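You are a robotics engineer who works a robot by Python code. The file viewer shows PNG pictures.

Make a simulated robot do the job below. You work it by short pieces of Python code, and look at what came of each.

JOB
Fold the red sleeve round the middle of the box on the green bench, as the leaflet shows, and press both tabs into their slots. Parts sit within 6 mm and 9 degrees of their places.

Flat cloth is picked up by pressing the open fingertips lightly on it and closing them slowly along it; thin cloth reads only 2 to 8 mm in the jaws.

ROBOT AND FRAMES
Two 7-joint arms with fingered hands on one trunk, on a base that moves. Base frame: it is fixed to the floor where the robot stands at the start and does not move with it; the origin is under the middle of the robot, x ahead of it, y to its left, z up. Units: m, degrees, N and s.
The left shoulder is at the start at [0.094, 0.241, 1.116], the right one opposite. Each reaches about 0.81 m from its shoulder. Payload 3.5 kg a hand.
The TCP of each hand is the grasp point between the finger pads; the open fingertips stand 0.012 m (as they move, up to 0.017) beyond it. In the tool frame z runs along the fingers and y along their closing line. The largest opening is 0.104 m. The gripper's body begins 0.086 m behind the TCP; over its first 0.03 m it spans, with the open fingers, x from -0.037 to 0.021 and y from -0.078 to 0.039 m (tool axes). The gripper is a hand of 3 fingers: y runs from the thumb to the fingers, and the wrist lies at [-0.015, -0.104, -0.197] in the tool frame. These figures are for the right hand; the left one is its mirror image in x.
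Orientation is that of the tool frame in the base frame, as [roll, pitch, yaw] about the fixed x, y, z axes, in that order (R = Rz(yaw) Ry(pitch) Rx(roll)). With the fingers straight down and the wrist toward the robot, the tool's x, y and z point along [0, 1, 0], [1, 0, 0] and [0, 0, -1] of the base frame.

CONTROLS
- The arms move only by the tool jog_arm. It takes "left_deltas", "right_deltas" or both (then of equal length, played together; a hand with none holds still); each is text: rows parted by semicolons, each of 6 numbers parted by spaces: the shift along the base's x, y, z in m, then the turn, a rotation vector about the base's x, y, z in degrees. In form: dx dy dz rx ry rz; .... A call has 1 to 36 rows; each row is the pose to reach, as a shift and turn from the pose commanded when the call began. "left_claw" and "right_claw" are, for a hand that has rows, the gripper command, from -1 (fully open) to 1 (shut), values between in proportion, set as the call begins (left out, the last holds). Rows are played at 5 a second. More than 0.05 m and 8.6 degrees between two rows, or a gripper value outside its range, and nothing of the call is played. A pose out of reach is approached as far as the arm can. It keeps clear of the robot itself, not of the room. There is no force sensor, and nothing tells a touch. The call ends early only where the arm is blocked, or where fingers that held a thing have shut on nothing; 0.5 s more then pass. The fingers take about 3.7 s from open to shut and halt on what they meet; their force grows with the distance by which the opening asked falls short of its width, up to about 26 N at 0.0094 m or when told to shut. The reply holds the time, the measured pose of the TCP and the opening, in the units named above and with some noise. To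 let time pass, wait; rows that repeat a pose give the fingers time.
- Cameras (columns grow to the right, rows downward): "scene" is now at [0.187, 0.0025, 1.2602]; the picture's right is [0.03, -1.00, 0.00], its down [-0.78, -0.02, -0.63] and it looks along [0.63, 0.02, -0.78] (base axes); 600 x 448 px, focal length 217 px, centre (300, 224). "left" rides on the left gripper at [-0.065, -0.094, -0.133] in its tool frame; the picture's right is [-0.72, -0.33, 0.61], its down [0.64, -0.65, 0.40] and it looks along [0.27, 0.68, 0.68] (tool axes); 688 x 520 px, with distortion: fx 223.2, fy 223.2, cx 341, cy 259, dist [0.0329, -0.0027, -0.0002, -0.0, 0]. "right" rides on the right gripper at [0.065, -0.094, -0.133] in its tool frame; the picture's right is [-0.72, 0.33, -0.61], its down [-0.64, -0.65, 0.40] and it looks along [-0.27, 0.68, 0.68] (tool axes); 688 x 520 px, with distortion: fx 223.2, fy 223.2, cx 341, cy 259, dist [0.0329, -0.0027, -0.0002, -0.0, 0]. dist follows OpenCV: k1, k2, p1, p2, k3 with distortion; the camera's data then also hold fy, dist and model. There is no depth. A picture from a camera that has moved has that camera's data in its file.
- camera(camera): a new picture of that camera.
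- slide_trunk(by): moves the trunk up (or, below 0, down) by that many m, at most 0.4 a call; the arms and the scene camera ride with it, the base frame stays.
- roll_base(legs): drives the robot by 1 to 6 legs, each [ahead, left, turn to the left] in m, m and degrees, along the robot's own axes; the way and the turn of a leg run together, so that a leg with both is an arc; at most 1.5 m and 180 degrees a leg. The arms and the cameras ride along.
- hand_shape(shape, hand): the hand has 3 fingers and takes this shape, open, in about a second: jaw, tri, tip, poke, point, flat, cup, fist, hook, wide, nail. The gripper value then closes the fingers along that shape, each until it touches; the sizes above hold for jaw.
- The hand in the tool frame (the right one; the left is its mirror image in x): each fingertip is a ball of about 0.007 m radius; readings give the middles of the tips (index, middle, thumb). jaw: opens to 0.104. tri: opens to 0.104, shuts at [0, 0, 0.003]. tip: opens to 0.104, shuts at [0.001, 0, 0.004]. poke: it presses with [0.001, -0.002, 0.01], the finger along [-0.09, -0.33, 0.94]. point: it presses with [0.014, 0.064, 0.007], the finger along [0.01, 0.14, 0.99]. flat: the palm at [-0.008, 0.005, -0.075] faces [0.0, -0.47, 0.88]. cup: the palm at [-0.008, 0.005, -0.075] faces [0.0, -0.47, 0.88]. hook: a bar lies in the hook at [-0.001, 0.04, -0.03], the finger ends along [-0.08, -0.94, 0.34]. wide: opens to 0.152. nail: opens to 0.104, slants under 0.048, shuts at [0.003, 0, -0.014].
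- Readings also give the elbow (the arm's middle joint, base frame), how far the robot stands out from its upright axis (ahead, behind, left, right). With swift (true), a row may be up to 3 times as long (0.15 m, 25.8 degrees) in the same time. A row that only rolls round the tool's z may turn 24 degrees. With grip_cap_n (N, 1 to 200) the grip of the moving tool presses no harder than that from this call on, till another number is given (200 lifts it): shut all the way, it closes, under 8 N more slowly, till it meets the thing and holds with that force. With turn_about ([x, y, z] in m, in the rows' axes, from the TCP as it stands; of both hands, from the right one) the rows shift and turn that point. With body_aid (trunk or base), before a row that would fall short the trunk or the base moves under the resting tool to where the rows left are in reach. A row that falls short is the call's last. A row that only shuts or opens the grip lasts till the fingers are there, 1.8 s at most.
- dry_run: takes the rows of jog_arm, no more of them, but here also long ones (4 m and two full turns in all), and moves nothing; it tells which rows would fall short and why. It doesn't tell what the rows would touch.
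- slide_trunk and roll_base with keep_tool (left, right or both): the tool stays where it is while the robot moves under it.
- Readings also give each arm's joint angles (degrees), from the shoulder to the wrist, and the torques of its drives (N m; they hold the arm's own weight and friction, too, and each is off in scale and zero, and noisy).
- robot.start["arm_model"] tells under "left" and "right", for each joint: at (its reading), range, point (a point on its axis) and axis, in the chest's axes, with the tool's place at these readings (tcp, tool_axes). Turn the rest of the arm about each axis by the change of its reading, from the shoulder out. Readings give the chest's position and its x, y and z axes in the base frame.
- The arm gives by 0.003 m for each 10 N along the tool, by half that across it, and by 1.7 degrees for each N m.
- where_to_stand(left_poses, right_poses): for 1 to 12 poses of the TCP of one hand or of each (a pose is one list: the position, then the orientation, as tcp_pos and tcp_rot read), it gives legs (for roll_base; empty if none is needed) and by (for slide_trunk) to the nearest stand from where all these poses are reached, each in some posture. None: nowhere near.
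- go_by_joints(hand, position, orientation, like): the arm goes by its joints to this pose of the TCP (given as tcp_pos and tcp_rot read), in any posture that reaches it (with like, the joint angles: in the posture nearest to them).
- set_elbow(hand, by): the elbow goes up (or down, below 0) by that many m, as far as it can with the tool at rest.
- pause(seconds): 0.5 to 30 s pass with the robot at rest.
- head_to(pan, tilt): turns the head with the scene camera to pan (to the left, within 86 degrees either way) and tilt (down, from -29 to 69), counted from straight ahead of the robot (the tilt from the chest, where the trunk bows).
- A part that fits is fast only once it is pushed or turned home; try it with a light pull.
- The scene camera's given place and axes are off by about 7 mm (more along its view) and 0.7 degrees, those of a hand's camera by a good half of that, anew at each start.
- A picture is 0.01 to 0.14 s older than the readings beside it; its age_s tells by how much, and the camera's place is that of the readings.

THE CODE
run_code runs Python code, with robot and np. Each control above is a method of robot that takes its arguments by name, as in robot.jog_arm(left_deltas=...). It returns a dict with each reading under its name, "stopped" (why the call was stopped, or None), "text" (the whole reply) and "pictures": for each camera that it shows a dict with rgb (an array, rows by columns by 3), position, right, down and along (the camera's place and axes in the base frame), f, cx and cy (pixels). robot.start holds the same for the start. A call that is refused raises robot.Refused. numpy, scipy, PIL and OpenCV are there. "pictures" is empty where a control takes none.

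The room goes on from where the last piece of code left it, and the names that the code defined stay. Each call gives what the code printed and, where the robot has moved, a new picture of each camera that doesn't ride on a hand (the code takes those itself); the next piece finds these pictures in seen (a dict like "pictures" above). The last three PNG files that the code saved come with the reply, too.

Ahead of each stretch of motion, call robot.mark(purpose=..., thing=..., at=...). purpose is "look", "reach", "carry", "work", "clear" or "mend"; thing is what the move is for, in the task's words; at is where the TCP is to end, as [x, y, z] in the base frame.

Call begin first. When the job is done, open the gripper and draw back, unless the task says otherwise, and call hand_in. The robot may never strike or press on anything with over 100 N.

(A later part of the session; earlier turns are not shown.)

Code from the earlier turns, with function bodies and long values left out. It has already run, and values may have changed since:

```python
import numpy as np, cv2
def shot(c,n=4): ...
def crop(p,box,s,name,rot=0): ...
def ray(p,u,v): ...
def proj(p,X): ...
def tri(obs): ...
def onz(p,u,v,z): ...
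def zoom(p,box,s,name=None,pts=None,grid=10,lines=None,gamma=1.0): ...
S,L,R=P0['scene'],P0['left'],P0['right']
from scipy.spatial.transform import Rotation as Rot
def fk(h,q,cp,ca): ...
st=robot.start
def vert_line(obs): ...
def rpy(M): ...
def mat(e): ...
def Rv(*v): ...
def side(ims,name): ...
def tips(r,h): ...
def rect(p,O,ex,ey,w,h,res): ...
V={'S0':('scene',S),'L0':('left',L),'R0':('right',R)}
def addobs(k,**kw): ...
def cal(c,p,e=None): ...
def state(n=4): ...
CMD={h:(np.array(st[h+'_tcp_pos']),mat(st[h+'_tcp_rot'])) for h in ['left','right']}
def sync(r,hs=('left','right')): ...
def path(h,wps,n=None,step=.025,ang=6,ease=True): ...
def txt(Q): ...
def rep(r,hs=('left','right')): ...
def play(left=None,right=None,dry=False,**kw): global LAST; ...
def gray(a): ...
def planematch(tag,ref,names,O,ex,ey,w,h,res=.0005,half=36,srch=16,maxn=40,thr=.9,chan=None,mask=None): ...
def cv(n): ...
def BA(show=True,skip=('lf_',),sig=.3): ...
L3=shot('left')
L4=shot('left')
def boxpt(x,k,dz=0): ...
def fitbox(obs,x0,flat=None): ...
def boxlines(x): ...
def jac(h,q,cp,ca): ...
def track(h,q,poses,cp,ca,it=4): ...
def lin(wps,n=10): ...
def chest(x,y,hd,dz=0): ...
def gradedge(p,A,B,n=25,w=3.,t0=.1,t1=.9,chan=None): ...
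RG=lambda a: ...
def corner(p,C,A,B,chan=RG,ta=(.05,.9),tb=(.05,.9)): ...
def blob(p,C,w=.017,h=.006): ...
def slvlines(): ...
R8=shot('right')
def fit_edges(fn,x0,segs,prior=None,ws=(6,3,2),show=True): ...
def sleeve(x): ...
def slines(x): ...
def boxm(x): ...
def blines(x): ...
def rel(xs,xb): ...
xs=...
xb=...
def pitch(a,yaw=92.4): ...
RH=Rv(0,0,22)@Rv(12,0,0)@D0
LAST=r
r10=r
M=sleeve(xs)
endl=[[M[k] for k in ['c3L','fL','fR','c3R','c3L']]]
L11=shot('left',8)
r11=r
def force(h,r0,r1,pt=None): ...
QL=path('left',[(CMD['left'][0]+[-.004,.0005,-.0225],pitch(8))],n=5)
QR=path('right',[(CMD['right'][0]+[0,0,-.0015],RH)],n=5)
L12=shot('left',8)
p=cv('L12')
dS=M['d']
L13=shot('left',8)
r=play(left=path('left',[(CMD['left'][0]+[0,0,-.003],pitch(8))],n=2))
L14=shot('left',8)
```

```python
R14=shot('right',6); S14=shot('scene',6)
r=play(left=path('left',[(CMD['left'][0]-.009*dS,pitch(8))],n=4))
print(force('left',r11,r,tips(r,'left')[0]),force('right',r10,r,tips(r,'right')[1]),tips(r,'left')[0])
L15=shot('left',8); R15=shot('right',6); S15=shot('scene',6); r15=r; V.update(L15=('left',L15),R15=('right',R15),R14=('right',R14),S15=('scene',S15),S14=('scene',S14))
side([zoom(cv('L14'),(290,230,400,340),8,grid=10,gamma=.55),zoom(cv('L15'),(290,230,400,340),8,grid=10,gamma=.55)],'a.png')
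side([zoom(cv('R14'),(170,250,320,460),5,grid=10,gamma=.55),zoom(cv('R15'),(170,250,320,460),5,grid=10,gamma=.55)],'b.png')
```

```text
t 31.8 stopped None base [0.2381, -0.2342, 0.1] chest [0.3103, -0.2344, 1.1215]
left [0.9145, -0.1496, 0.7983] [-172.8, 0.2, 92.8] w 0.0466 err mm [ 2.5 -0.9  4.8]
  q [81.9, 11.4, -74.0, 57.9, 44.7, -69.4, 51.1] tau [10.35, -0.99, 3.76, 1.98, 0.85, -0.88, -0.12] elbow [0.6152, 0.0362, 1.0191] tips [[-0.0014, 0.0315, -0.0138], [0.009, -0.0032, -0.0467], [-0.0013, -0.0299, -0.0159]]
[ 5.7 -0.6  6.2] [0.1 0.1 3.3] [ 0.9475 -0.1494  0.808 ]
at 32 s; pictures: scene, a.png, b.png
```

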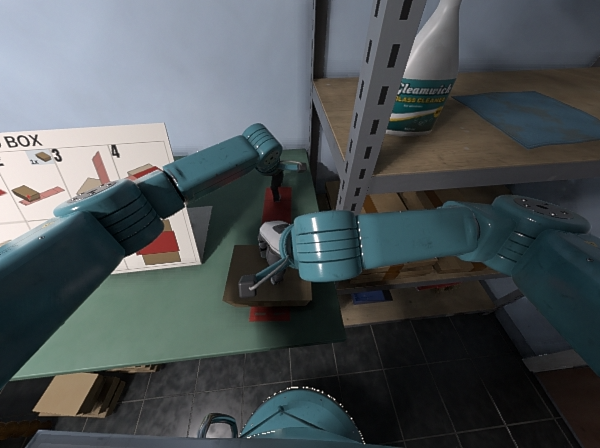

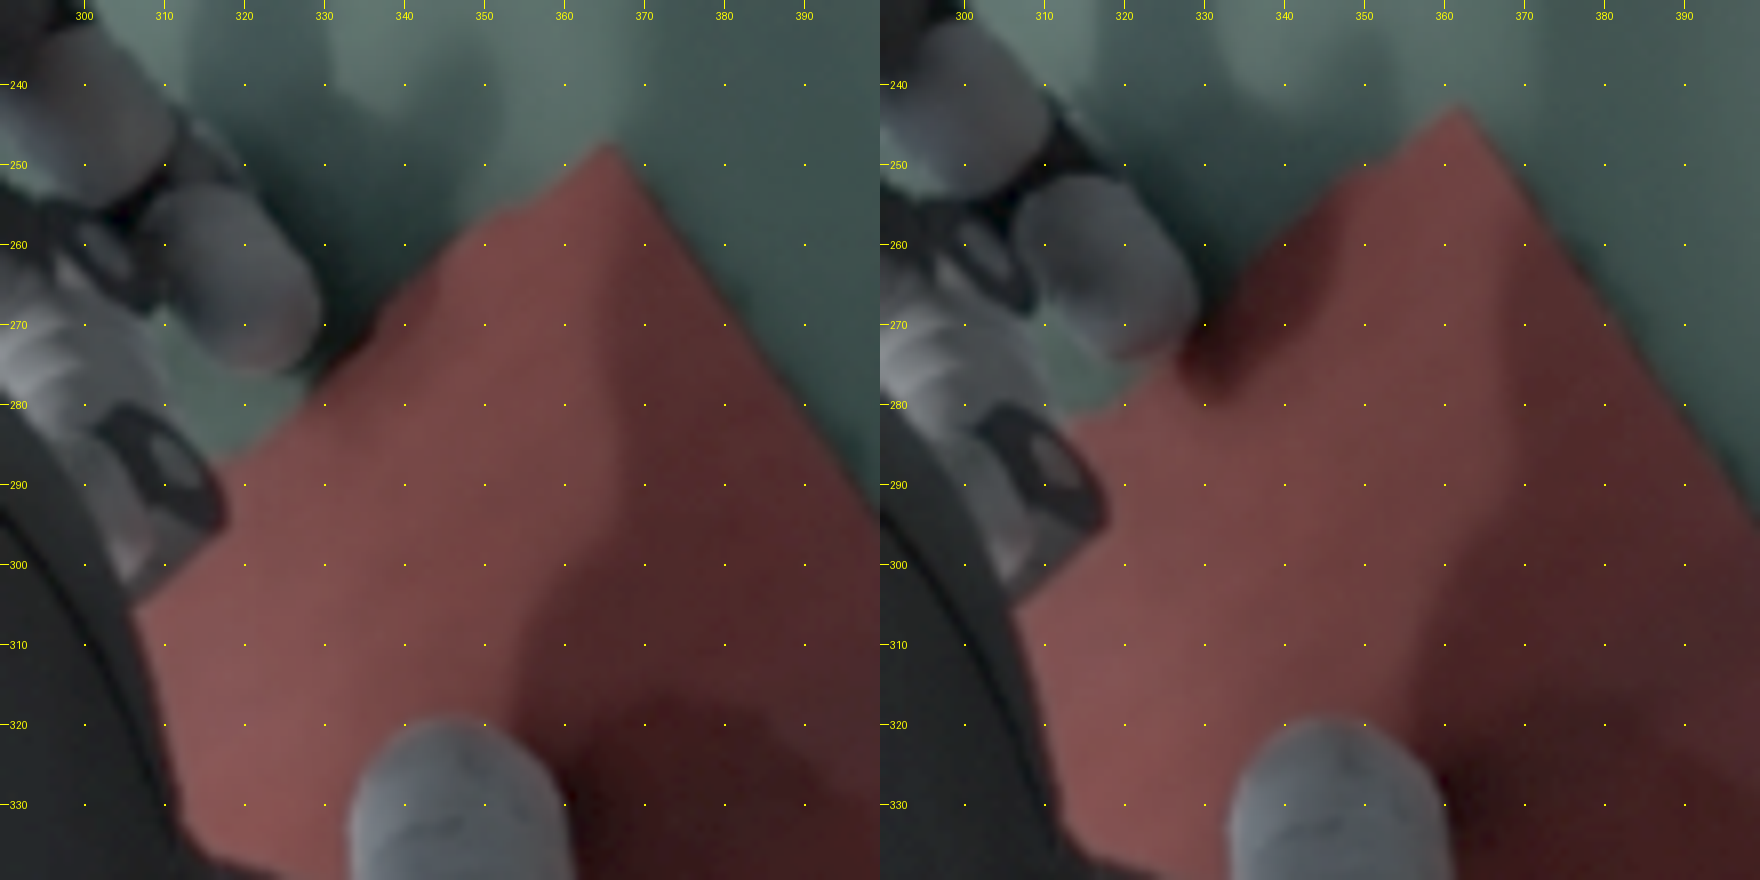

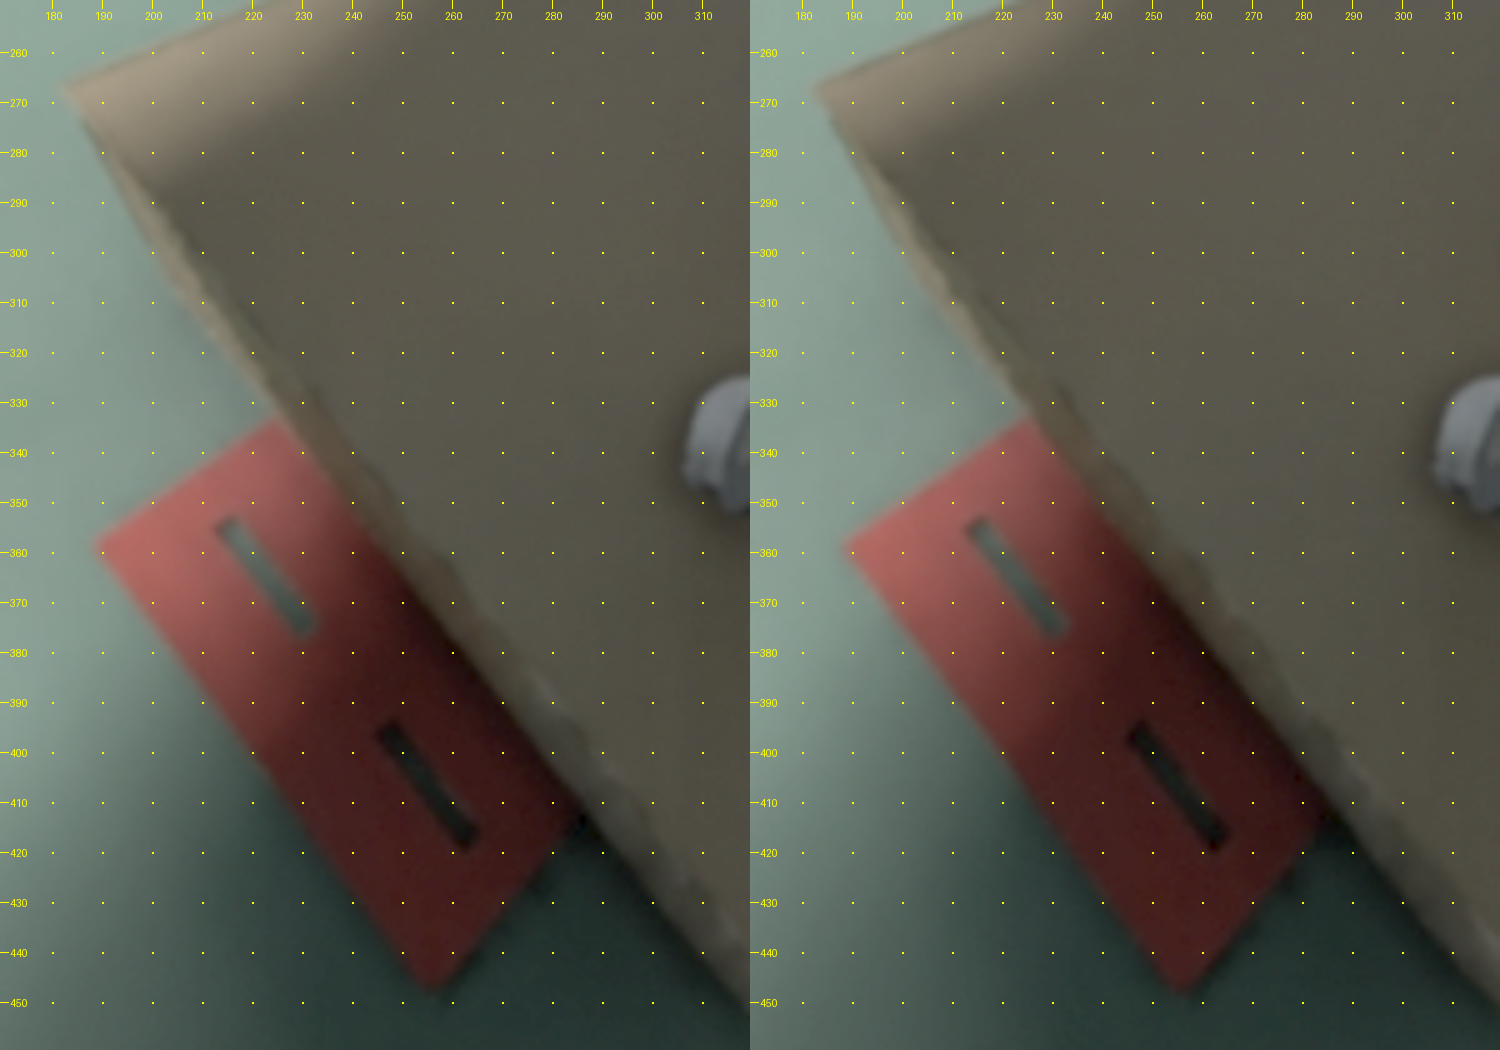

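```python
r=play(left=path('left',[(CMD['left'][0]-.004*dS,pitch(8))],n=3))
print(force('left',r11,r,tips(r,'left')[0]),force('right',r10,r,tips(r,'right')[1]),tips(r,'left')[0])
L16=shot('left',8); R16=shot('right',6); S16=shot('scene',6); r16=r; V.update(L16=('left',L16),R16=('right',R16),S16=('scene',S16))
side([zoom(cv('L15'),(290,230,400,340),8,grid=10,gamma=.55),zoom(cv('L16'),(290,230,400,340),8,grid=10,gamma=.55)],'a.png')
side([zoom(cv('R14'),(170,250,320,460),5,grid=10,gamma=.55),zoom(cv('R16'),(170,250,320,460),5,grid=10,gamma=.55)],'b.png')
```

```text
t 32.9 stopped None base [0.2381, -0.2342, 0.1] chest [0.3103, -0.2344, 1.1215]
left [0.9086, -0.1492, 0.7967] [-172.5, 0.1, 92.7] w 0.0441 err mm [ 0.6 -0.4  3.2]
  q [81.6, 12.1, -74.0, 59.7, 44.4, -70.2, 52.0] tau [11.28, -1.11, 4.27, 3.36, 0.81, -0.68, -0.11] elbow [0.6159, 0.0409, 1.0199] tips [[-0.0006, 0.0292, -0.0135], [0.009, -0.0032, -0.0467], [-0.0013, -0.0299, -0.0159]]
[ 6.6 -0.1  3.6] [-1.3 -0.7  4.6] [ 0.9393 -0.1483  0.8063]
at 33 s; pictures: scene, a.png, b.png
```

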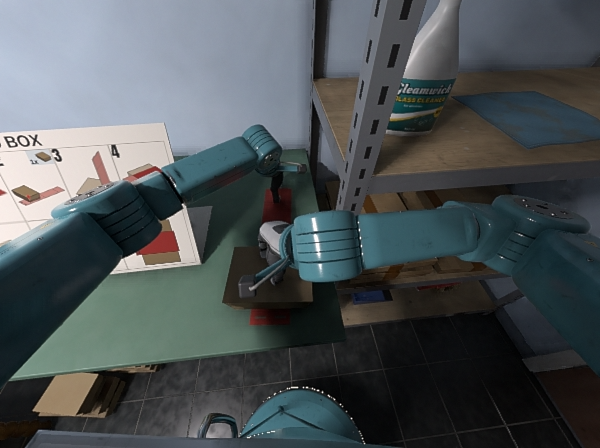

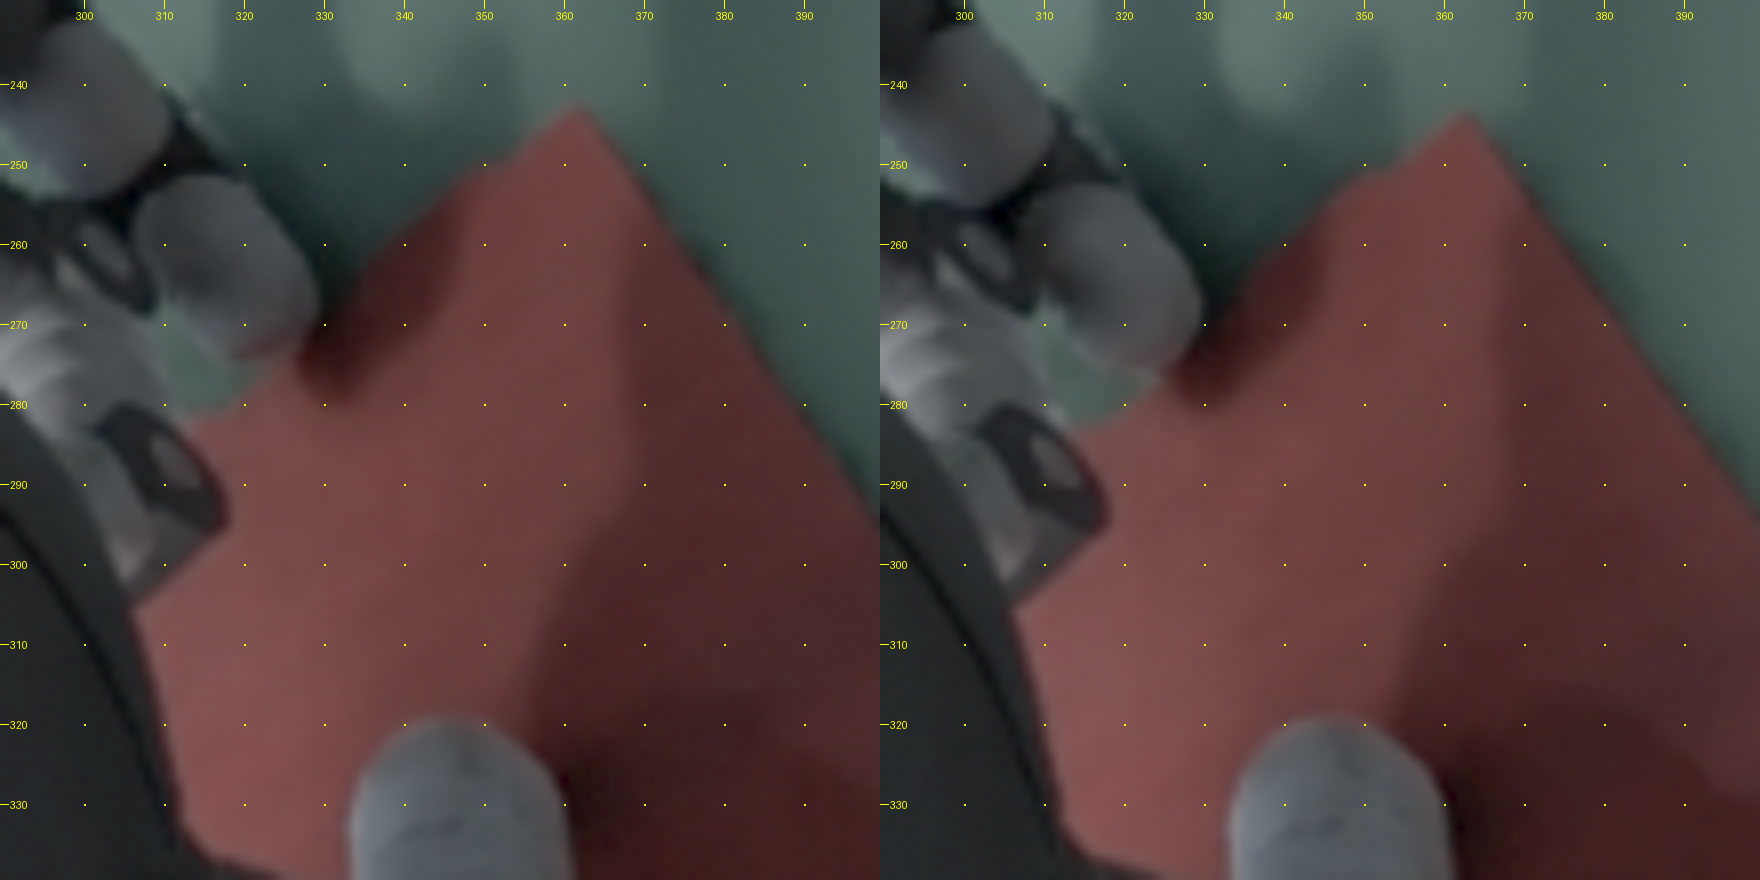

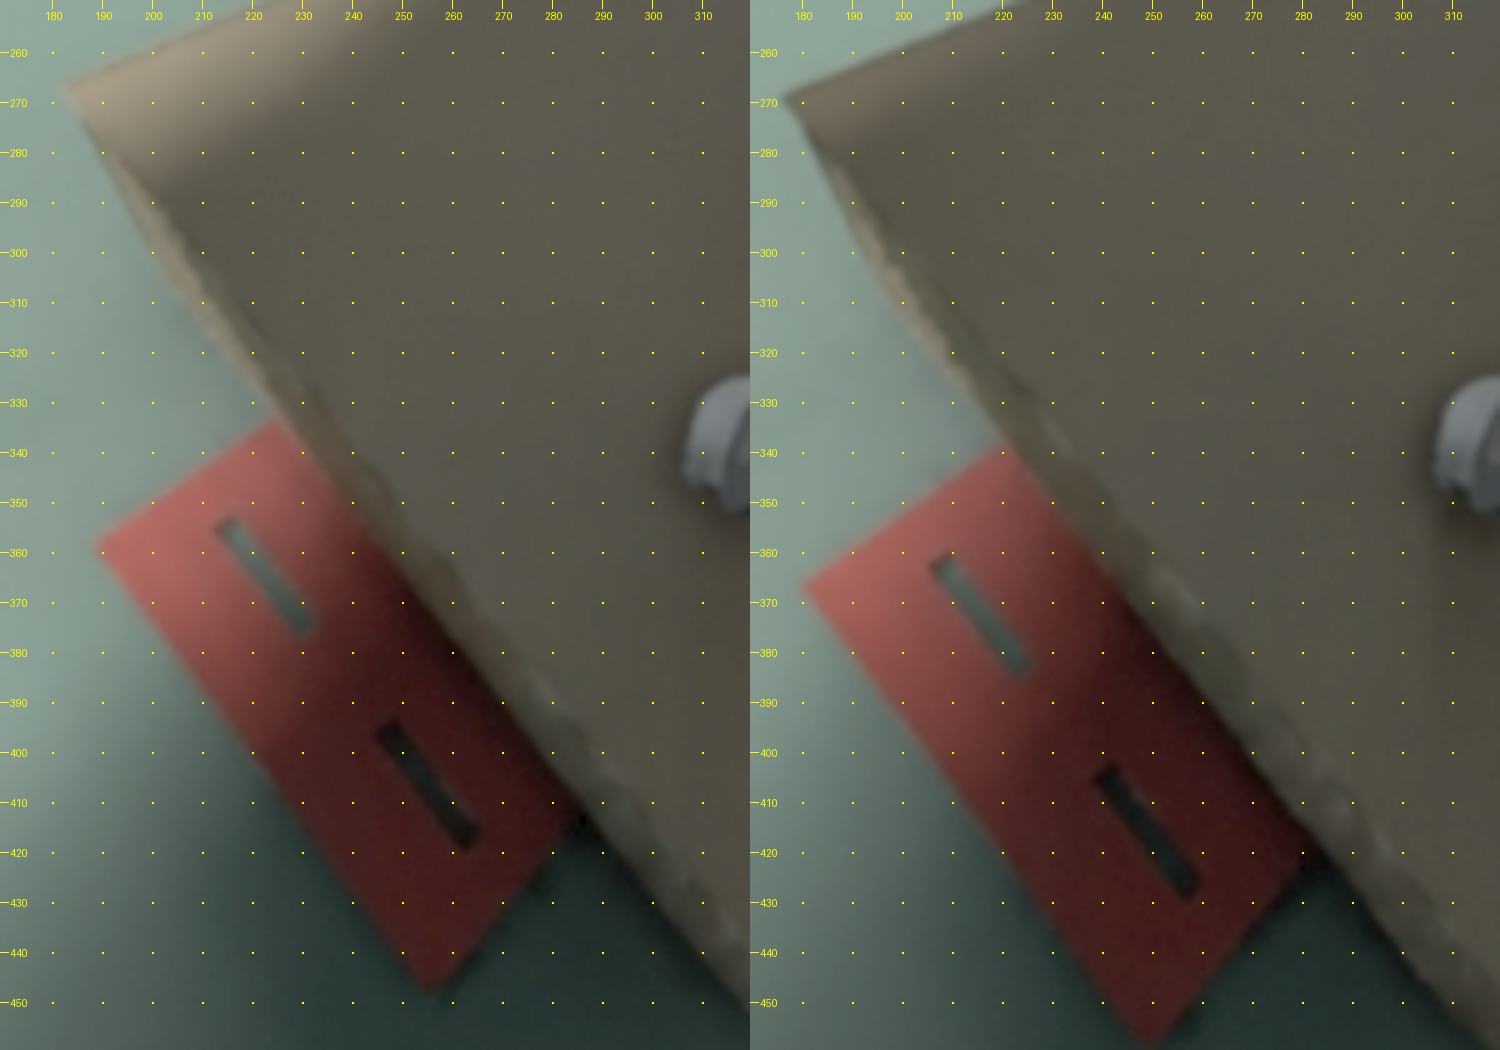

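```python
def measure_R(rn,ln,xs,xb,sn=None):
    rr,l=cv(rn),cv(ln)
    xs=fit_edges(sleeve,xs[:3],[(rr,'nR','nL',.05,.95,RG),(rr,'nR','c1R',.02,.15,RG),(rr,'nL','c1L',.02,.17,RG),(l,'c3R','c2R',.05,.9,RG)],show=True)
    xb=fit_edges(lambda x:boxm(np.r_[x,.857]),xb[:3],[(rr,'NL','FL',.05,.95,None),(rr,'FL','FR',.02,.2,None),(rr,'NR','FR',.05,.9,None),(rr,'NL','NR',.01,.05,None),(rr,'NR','NL',.01,.06,None)])
    rel(xs,xb); return xs,np.r_[xb,.857]
_=measure_R('R14','L14',xs,xb)
xs,xb=measure_R('R16','L16',xs+[-.007,0,0],xb+[-.004,0,0,0])
def onplane(p,uv,P_,n):
    o,d=ray(p,*uv); return o+d*((P_-o)@n)/(d@n)
def toolcam(h):
    p={'left':L,'right':R}[h]; q=cal(h,p); s=-1 if h=='left' else 1
    Mt=mat(st[h+'_tcp_rot']); o=dict(q)
    o['position']=np.array([s*.065,-.094,-.133])+Mt.T@(q['position']-p['position'])
    for k in ['right','down','along']: o[k]=Mt.T@q[k]
    return o
TL=toolcam('left')
for nm,uv in dict(nail=(328.8,273.5),centre=(322,268.5),dip=(312,254),pip=(293,236)).items(): print(nm,onplane(TL,uv,np.array([-.001,0,0]),np.array([1.,0,0]))*1000)
print(proj(TL,[-.0005,.0288,-.0139]))
for nm,uv in dict(nbase=(382,450),ntip=(390,467),ip=(355,403)).items(): print('thumb wide',nm,onplane(TL,uv,np.zeros(3),np.array([1.,0,0]))*1000)
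side([zoom(L4,(345,365,410,430),9,gamma=.55),zoom(R8,(30,160,95,225),9,gamma=.55),zoom(L3,(345,375,410,440),9,gamma=.55)],'a.png')
side([zoom(L11,(305,250,340,285),16,gamma=.45),zoom(L14,(305,250,340,285),16,gamma=.45),zoom(L16,(305,250,340,285),16,gamma=.45)],'b.png')
zoom(cv('R16'),(140,190,460,500),3.5,'c.png',lines=slines(xs)+blines(xb),grid=50,gamma=.6)
```

```text
res [('nRnL', -0.1, 0.3), ('nRc1R', -0.3, 0.2), ('nLc1L', 0.3, 0.1), ('c3Rc2R', -0.0, 0.1)]
res [('NLFL', 0.4, 0.2), ('FLFR', 0.2, 0.0), ('NRFR', -0.3, 0.1), ('NLNR', -0.1, 0.7), ('NRNL', 0.0, 0.4)]
sleeve [ 0.6951 -0.157   2.5877] box [ 0.6281 -0.1609  2.2875] box off (along, left) mm 0.9 -0.8 turn -0.3
res [('nRnL', -0.0, 0.2), ('nRc1R', -0.4, 0.1), ('nLc1L', 0.4, 0.1), ('c3Rc2R', -0.0, 0.2)]
res [('NLFL', 0.9, 0.5), ('FLFR', -0.4, 0.1), ('NRFR', -0.5, 0.7), ('NLNR', 0.3, 0.7), ('NRNL', 0.0, 1.0)]
sleeve [ 0.6884 -0.1585  2.679 ] box [ 0.6244 -0.1621  2.5345] box off (along, left) mm 3.9 -0.6 turn -0.1
nail [-1.     26.9517 -8.8307]
centre [ -1.      28.9131 -16.2938]
dip [ -1.      42.8758 -22.8165]
pip [ -1.      53.9854 -40.5717]
[323.6017 270.0781]
thumb wide nbase [  0.     -85.6776 -24.5383]
thumb wide ntip [  0.     -91.2373 -23.2399]
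thumb wide ip [  0.     -67.8425 -32.4891]
at 33 s; pictures: a.png, b.png, c.png
```

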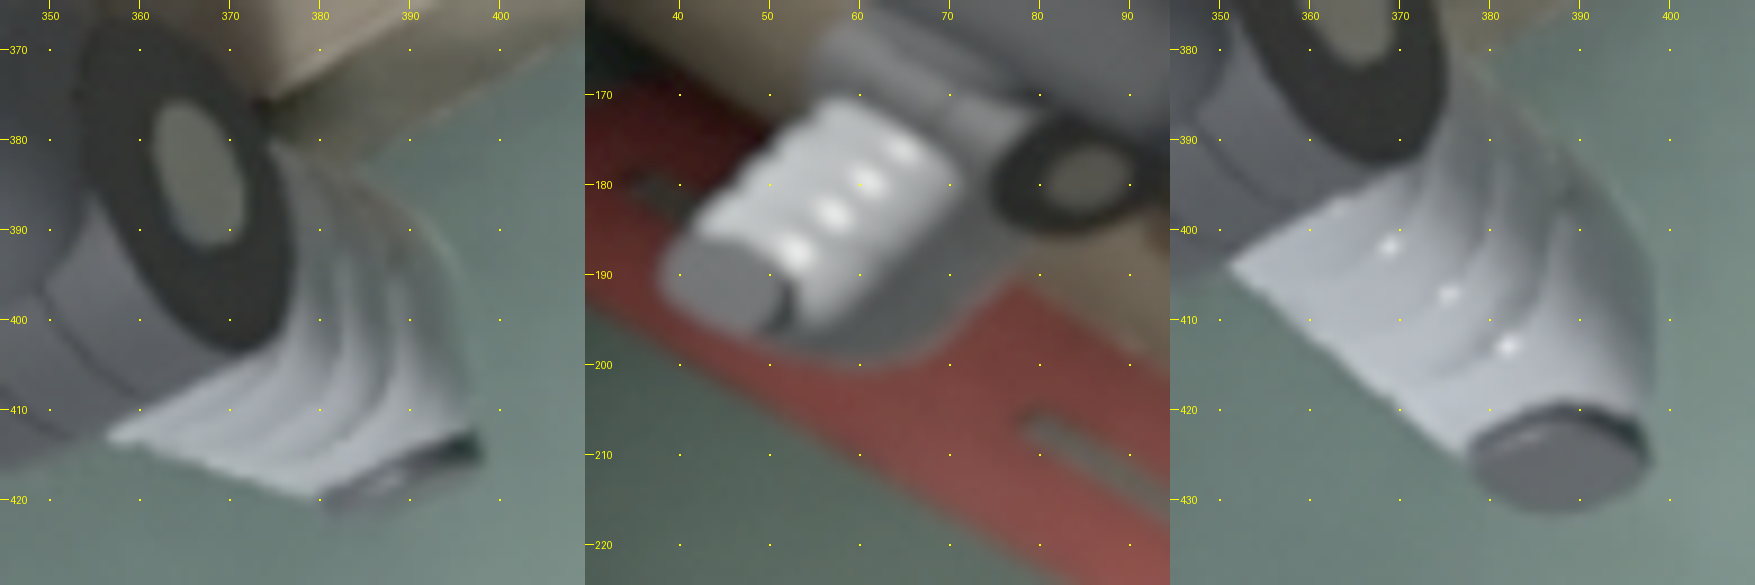

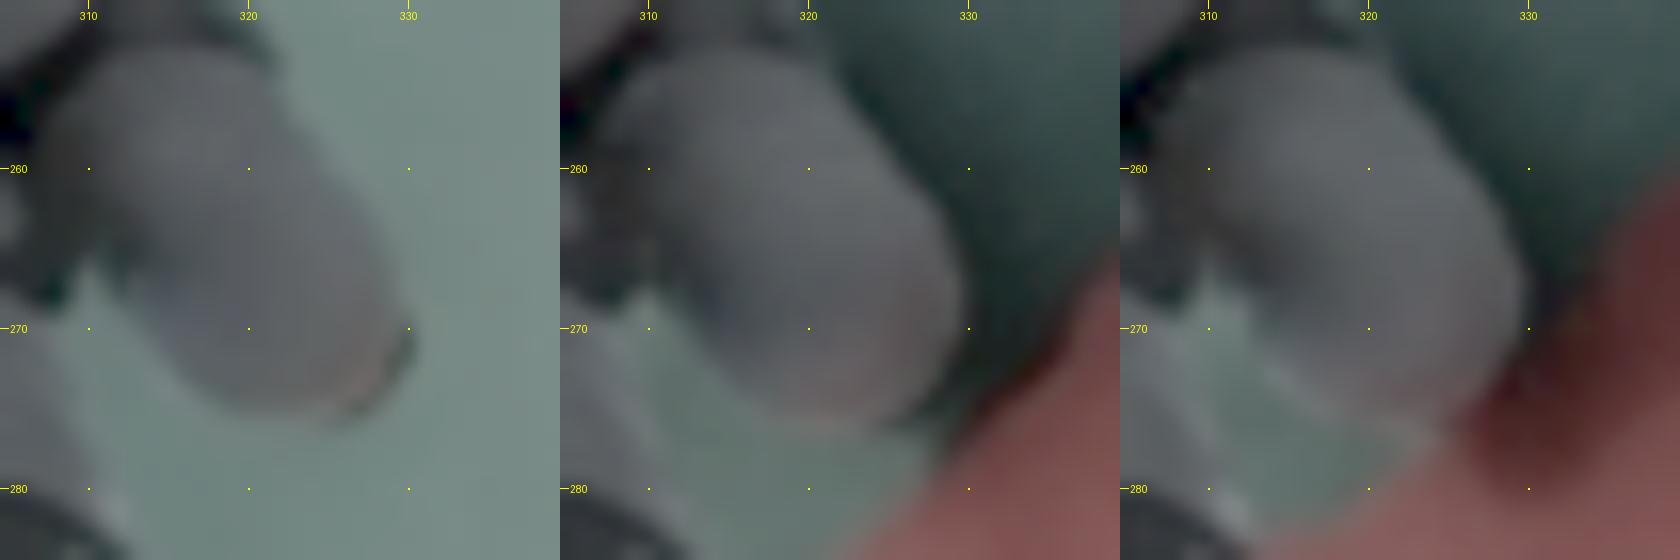

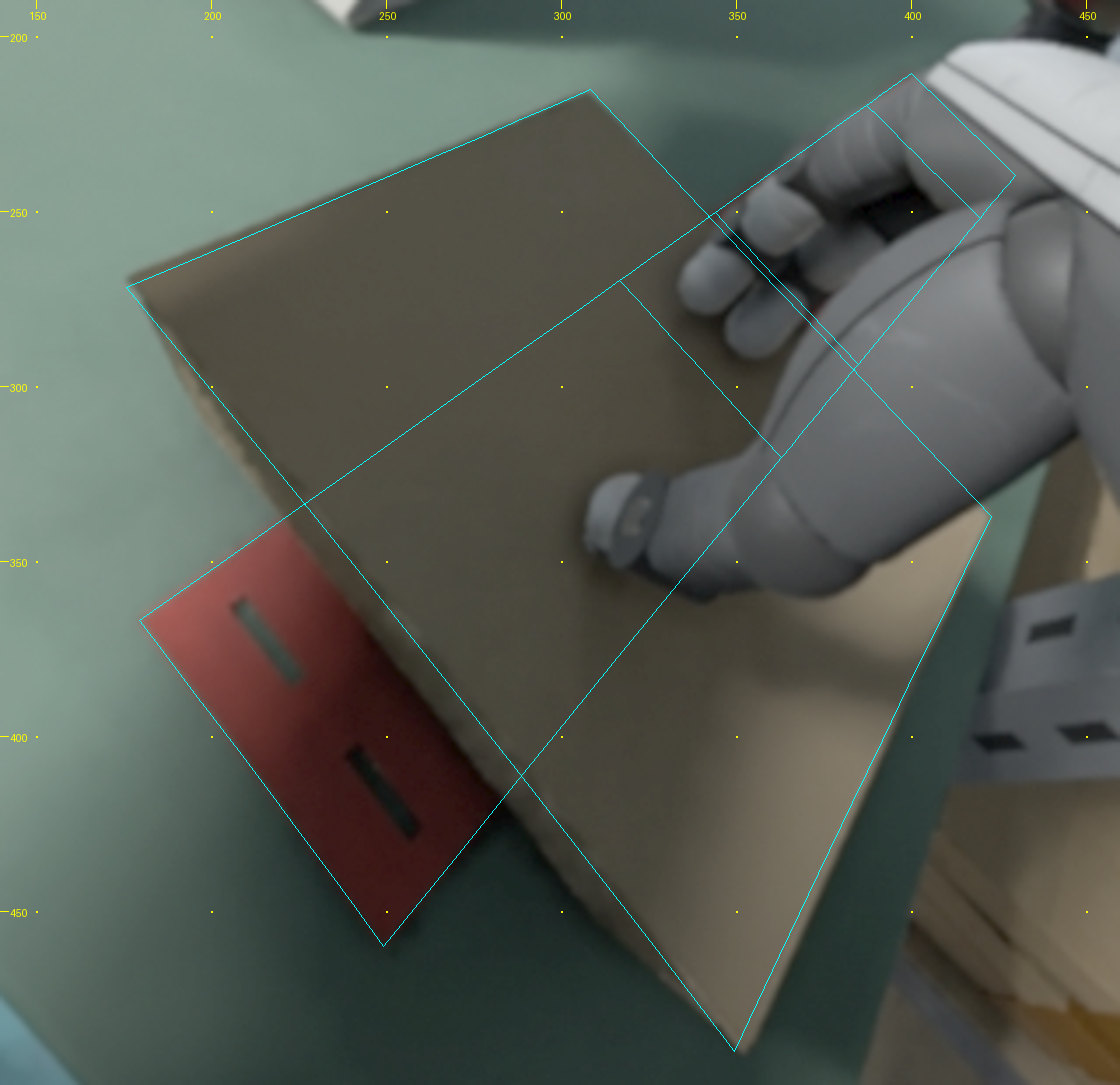

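```python
robot.mark(purpose='work',thing='red sleeve',at=[.906,-.149,.809])
P_L0=CMD['left'][0].copy(); up=np.array([0,0,1.])
def arc3(th): return P_L0+up*(.0035+.057*np.sin(np.radians(th)))-dS*.057*(1-np.cos(np.radians(th)))
def rows(h,ps,Ms=None):
    p0,R0=CMD[h]
    return np.array([np.r_[p-p0,np.zeros(3) if Ms is None else np.degrees(Rot.from_matrix(Ms[i]@R0.T).as_rotvec())] for i,p in enumerate(ps)])
QL=rows('left',[P_L0,P_L0+up*.001,P_L0+up*.0025,arc3(1),arc3(4),arc3(8),arc3(12)])
QR=np.zeros((7,6)); QR[:,2]=-.003; QR[0,2]=-.002
r=play(left=QL,right=QR)
print(force('left',r11,r,tips(r,'left')[0]),force('right',r10,r,tips(r,'right')[1]),tips(r,'left')[0])
L17=shot('left',8); R17=shot('right',4); S17=shot('scene',4); r17=r; V.update(L17=('left',L17),R17=('right',R17),S17=('scene',S17))
M=sleeve(xs); endl=[[M[k] for k in ['c2L','c3L','fL','fR','c3R','c2R']],[M['c3L'],M['c3R']]]
side([zoom(cv('L16'),(290,220,470,440),4.5,grid=20,gamma=.55,lines=endl),zoom(cv('L17'),(290,220,470,440),4.5,grid=20,gamma=.55,lines=endl)],'a.png')
_=measure_R('R17','L17',xs,xb)
```

```text
t 34.7 stopped None base [0.2381, -0.2342, 0.1] chest [0.3104, -0.2345, 1.1213]
left [0.9078, -0.1473, 0.8112] [-172.2, 0.0, 92.7] w 0.045 err mm [1.  1.6 2.3]
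  q [83.4, 12.9, -75.1, 61.3, 46.5, -71.7, 52.6] tau [13.59, -0.87, 5.97, 3.7, 0.54, -0.41, 0.02] elbow [0.619, 0.0443, 1.0287] tips [[-0.0012, 0.0308, -0.0141], [0.009, -0.0032, -0.0467], [-0.0013, -0.0299, -0.0159]]
right [0.6324, -0.1652, 0.8688] [179.4, -11.9, 112.0] w 0.047 err mm [0.4 0.8 4.8]
  q [80.9, 15.1, -84.7, 125.1, 36.5, -86.5, 86.6] tau [7.58, -0.25, 1.95, -0.55, 0.17, -0.34, -0.01] elbow [0.608, -0.5273, 1.012] tips [[0.0054, 0.0301, 0.0042], [-0.0116, 0.0297, 0.0029], [0.0002, -0.0324, 0.0031]]
[ 6.6 -0.5 -0.5] [-2.5 -1.2 10.4] [ 0.9402 -0.147   0.821 ]
res [('nRnL', -0.1, 0.4), ('nRc1R', -0.1, 0.1), ('nLc1L', 0.1, 0.1), ('c3Rc2R', -0.1, 0.3)]
res [('NLFL', -0.4, 0.1), ('FLFR', -0.7, 0.1), ('NRFR', 0.3, 0.2), ('NLNR', 0.6, 0.8), ('NRNL', -0.1, 0.6)]
sleeve [ 0.6876 -0.1574  3.2087] box [ 0.6229 -0.1615  2.8479] box off (along, left) mm 3.2 -0.4 turn -0.4
at 35 s; pictures: scene, a.png
```

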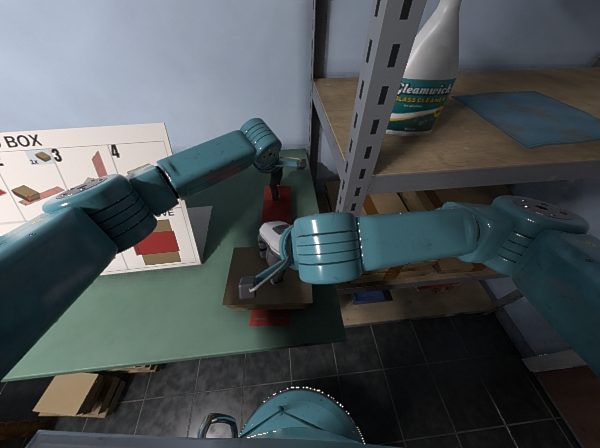

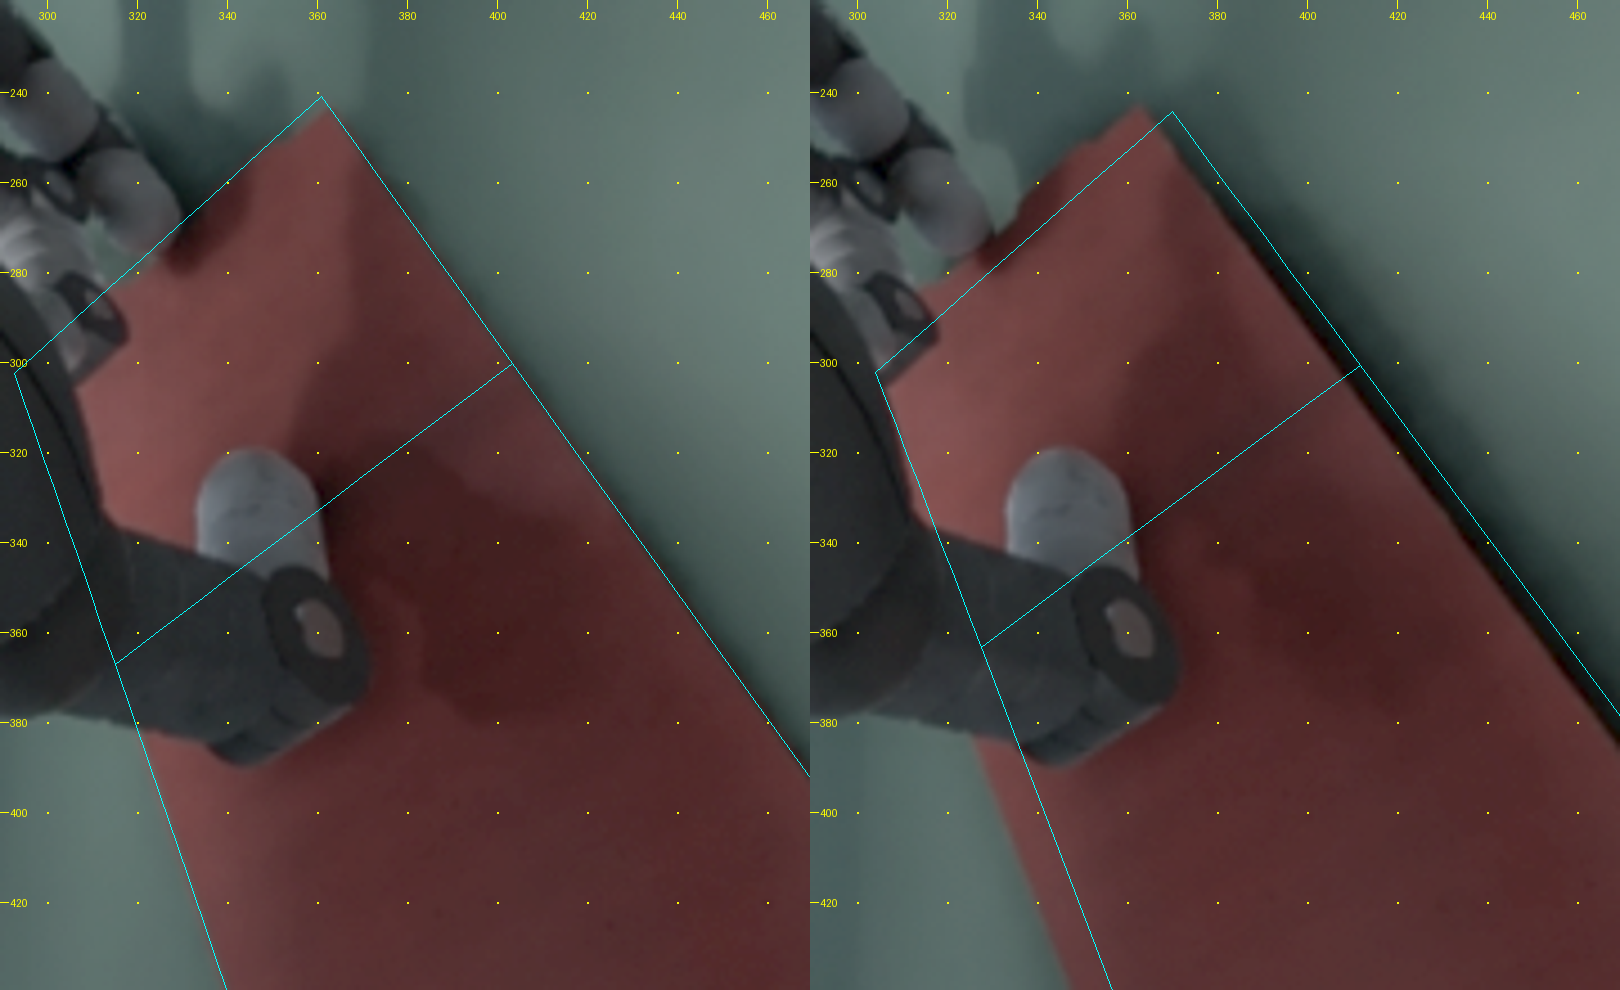

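```python
l,rr,s_=cv('L17'),cv('R17'),cv('S17')
RN=lambda a:200*(a[...,0]-a[...,1])/(a.sum(-1)+20)
def zoomc(p,box,s,name=None,lines=None,**kw):
    LL=[]
    for L_ in lines or []:
        for a,b in zip(L_[:-1],L_[1:]):
            Q=np.linspace(a,b,40); D=Q-p['position']; ok=(D@p['along'])/np.linalg.norm(D,axis=1)>.4
            if ok.sum()>1: LL.append([Q[ok][0],Q[ok][-1]])
    return zoom(p,box,s,name,lines=LL,**kw)
x6=fit_edges(sleeve,[.6876,-.1574,3,2,1,1],[(rr,'nR','nL',.05,.95,RG),(rr,'nR','c1R',.02,.15,RG),(rr,'nL','c1L',.02,.17,RG),(l,'c3R','c2R',.05,.9,RN),(l,'c3R','fR',.05,.95,RN),(l,'c3L','c2L',.2,.7,RN),(s_,'c3L','fL',.05,.9,RN),(s_,'c3L','c2L',.02,.4,RN),(s_,'c3R','fR',.05,.9,RN),(s_,'c3R','c2R',.02,.4,RN)],prior=lambda x:np.array(x[3:6])/10)
print(x6,{k:sleeve(x6)[k] for k in ['c2','c3','f']})
zoomc(l,(150,150,688,520),2.8,'a.png',lines=slines(x6),grid=50,gamma=.5)
zoomc(s_,(220,140,340,260),8,'b.png',lines=slines(x6),grid=20,gamma=.5)
```

```text
res [('nRnL', 0.0, 0.1), ('nRc1R', -0.0, 0.2), ('nLc1L', 0.1, 0.1), ('c3Rc2R', -0.1, 0.2), ('c3RfR', -0.1, 0.2), ('c3Lc2L', -0.0, 0.1), ('c3LfL', 0.2, 0.2), ('c3Lc2L', 0.2, 0.1), ('c3RfR', 0.1, 0.2), ('c3Rc2R', -0.0, 0.1)]
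[ 0.6876 -0.1586  2.7518  4.2846 -1.4929  4.7154] {'c2': array([ 0.7444, -0.1559,  0.8075]), 'c3': array([ 0.8793, -0.1494,  0.814 ]), 'f': array([ 0.9355, -0.1467,  0.8215])}
at 35 s; pictures: a.png, b.png
```

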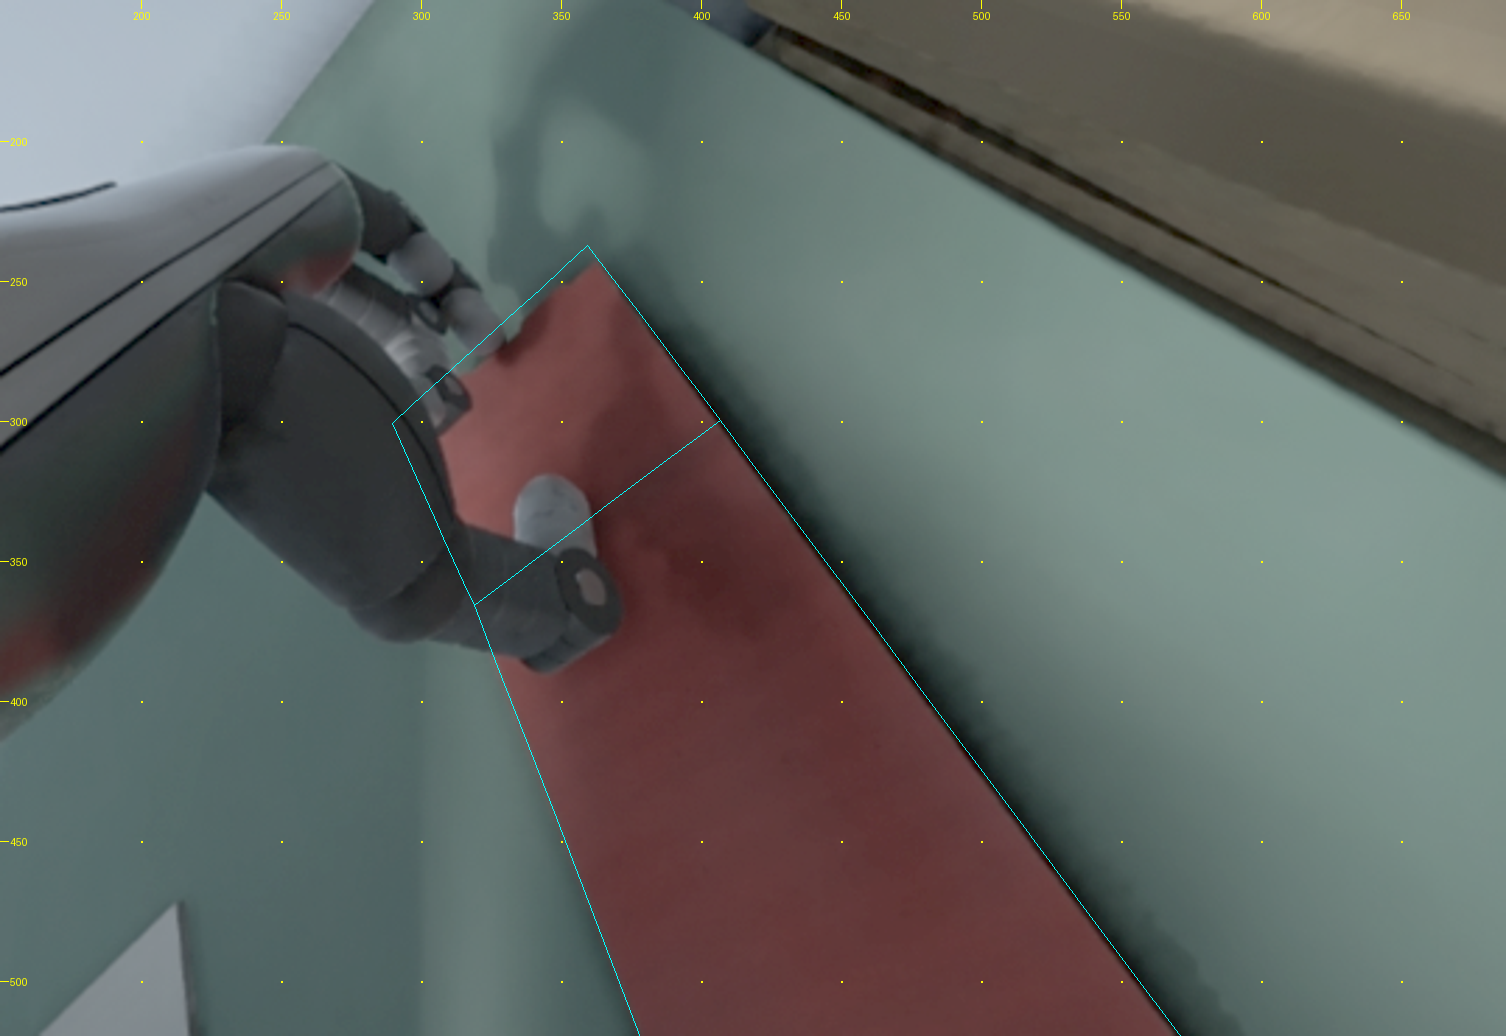

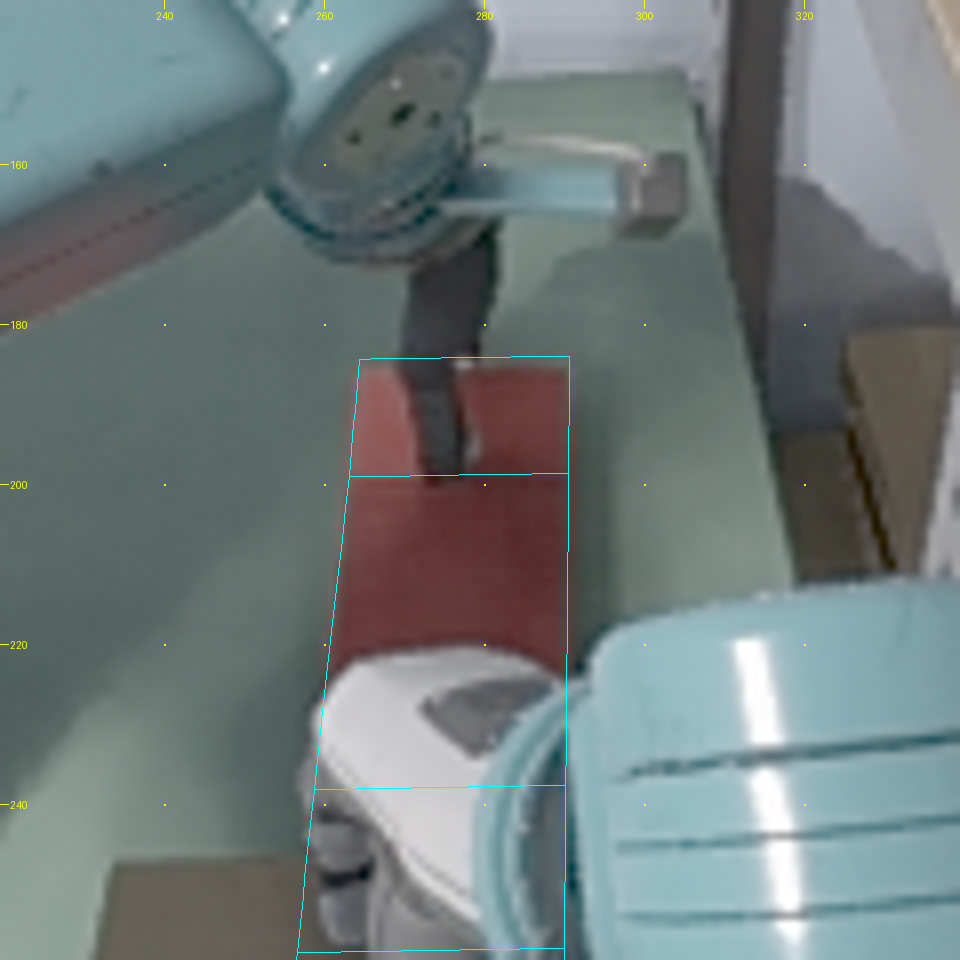

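```python
xs=x6[:3].copy(); M=sleeve(xs); dS=M['d']
RA=.2445; th0=2.9; u=lambda th:np.cos(np.radians(th))*dS+np.sin(np.radians(th))*up
C_TCP=CMD['left'][0]-RA*u(th0)
def ease(n,k=.6):
    t=np.arange(1,n+1)/n; return (1-k)*t+k*(3*t*t-2*t**3)
play(left=rows('left',[C_TCP+RA*u(t) for t in np.linspace(5,85,17)]),dry=True)
robot.mark(purpose='work',thing='red sleeve',at=(C_TCP+RA*u(35)).tolist())
r=play(left=rows('left',[C_TCP+RA*u(th0+(35-th0)*t) for t in ease(16)]))
print(force('right',r10,r,tips(r,'right')[1]),tips(r,'left')[0])
def look(i,n=4):
    for c,k in (('left','L'),('right','R'),('scene','S')): V[f'{k}{i}']=(c,shot(c,n))
    RD[i]=LAST
    return cv(f'L{i}'),cv(f'R{i}'),cv(f'S{i}')
RD={}
l,rr,s_=look(18); xg=np.r_[xs,35,0,0]
zoomc(l,(150,100,688,520),2.5,'a.png',lines=slines(xg),grid=50,gamma=.55)
zoomc(rr,(100,0,688,520),2.2,'b.png',lines=slines(xg),grid=50,gamma=.55)
```

```text
every row is in reach
left fingertips at the last pose, as now bent (base frame): [[0.715, -0.16, 1.05], [0.686, -0.151, 1.088], [0.656, -0.162, 1.06]]
t 38.3 stopped None base [0.2381, -0.2342, 0.1] chest [0.3103, -0.2344, 1.1209]
left [0.8626, -0.1518, 0.9375] [-172.1, 0.0, 92.7] w 0.0441 err mm [-0.3 -0.8  0.8]
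  q [92.7, 19.1, -69.8, 81.2, 53.1, -90.6, 58.3] tau [15.08, -0.14, 7.66, 1.79, -0.37, 0.26, -0.05] elbow [0.6261, 0.0773, 1.0782] tips [[-0.001, 0.0288, -0.014], [0.009, -0.0032, -0.0467], [-0.0013, -0.0299, -0.0159]]
[-0.5  0.3  9.4] [ 0.8931 -0.1514  0.9474]
at 38 s; pictures: scene, a.png, b.png
```

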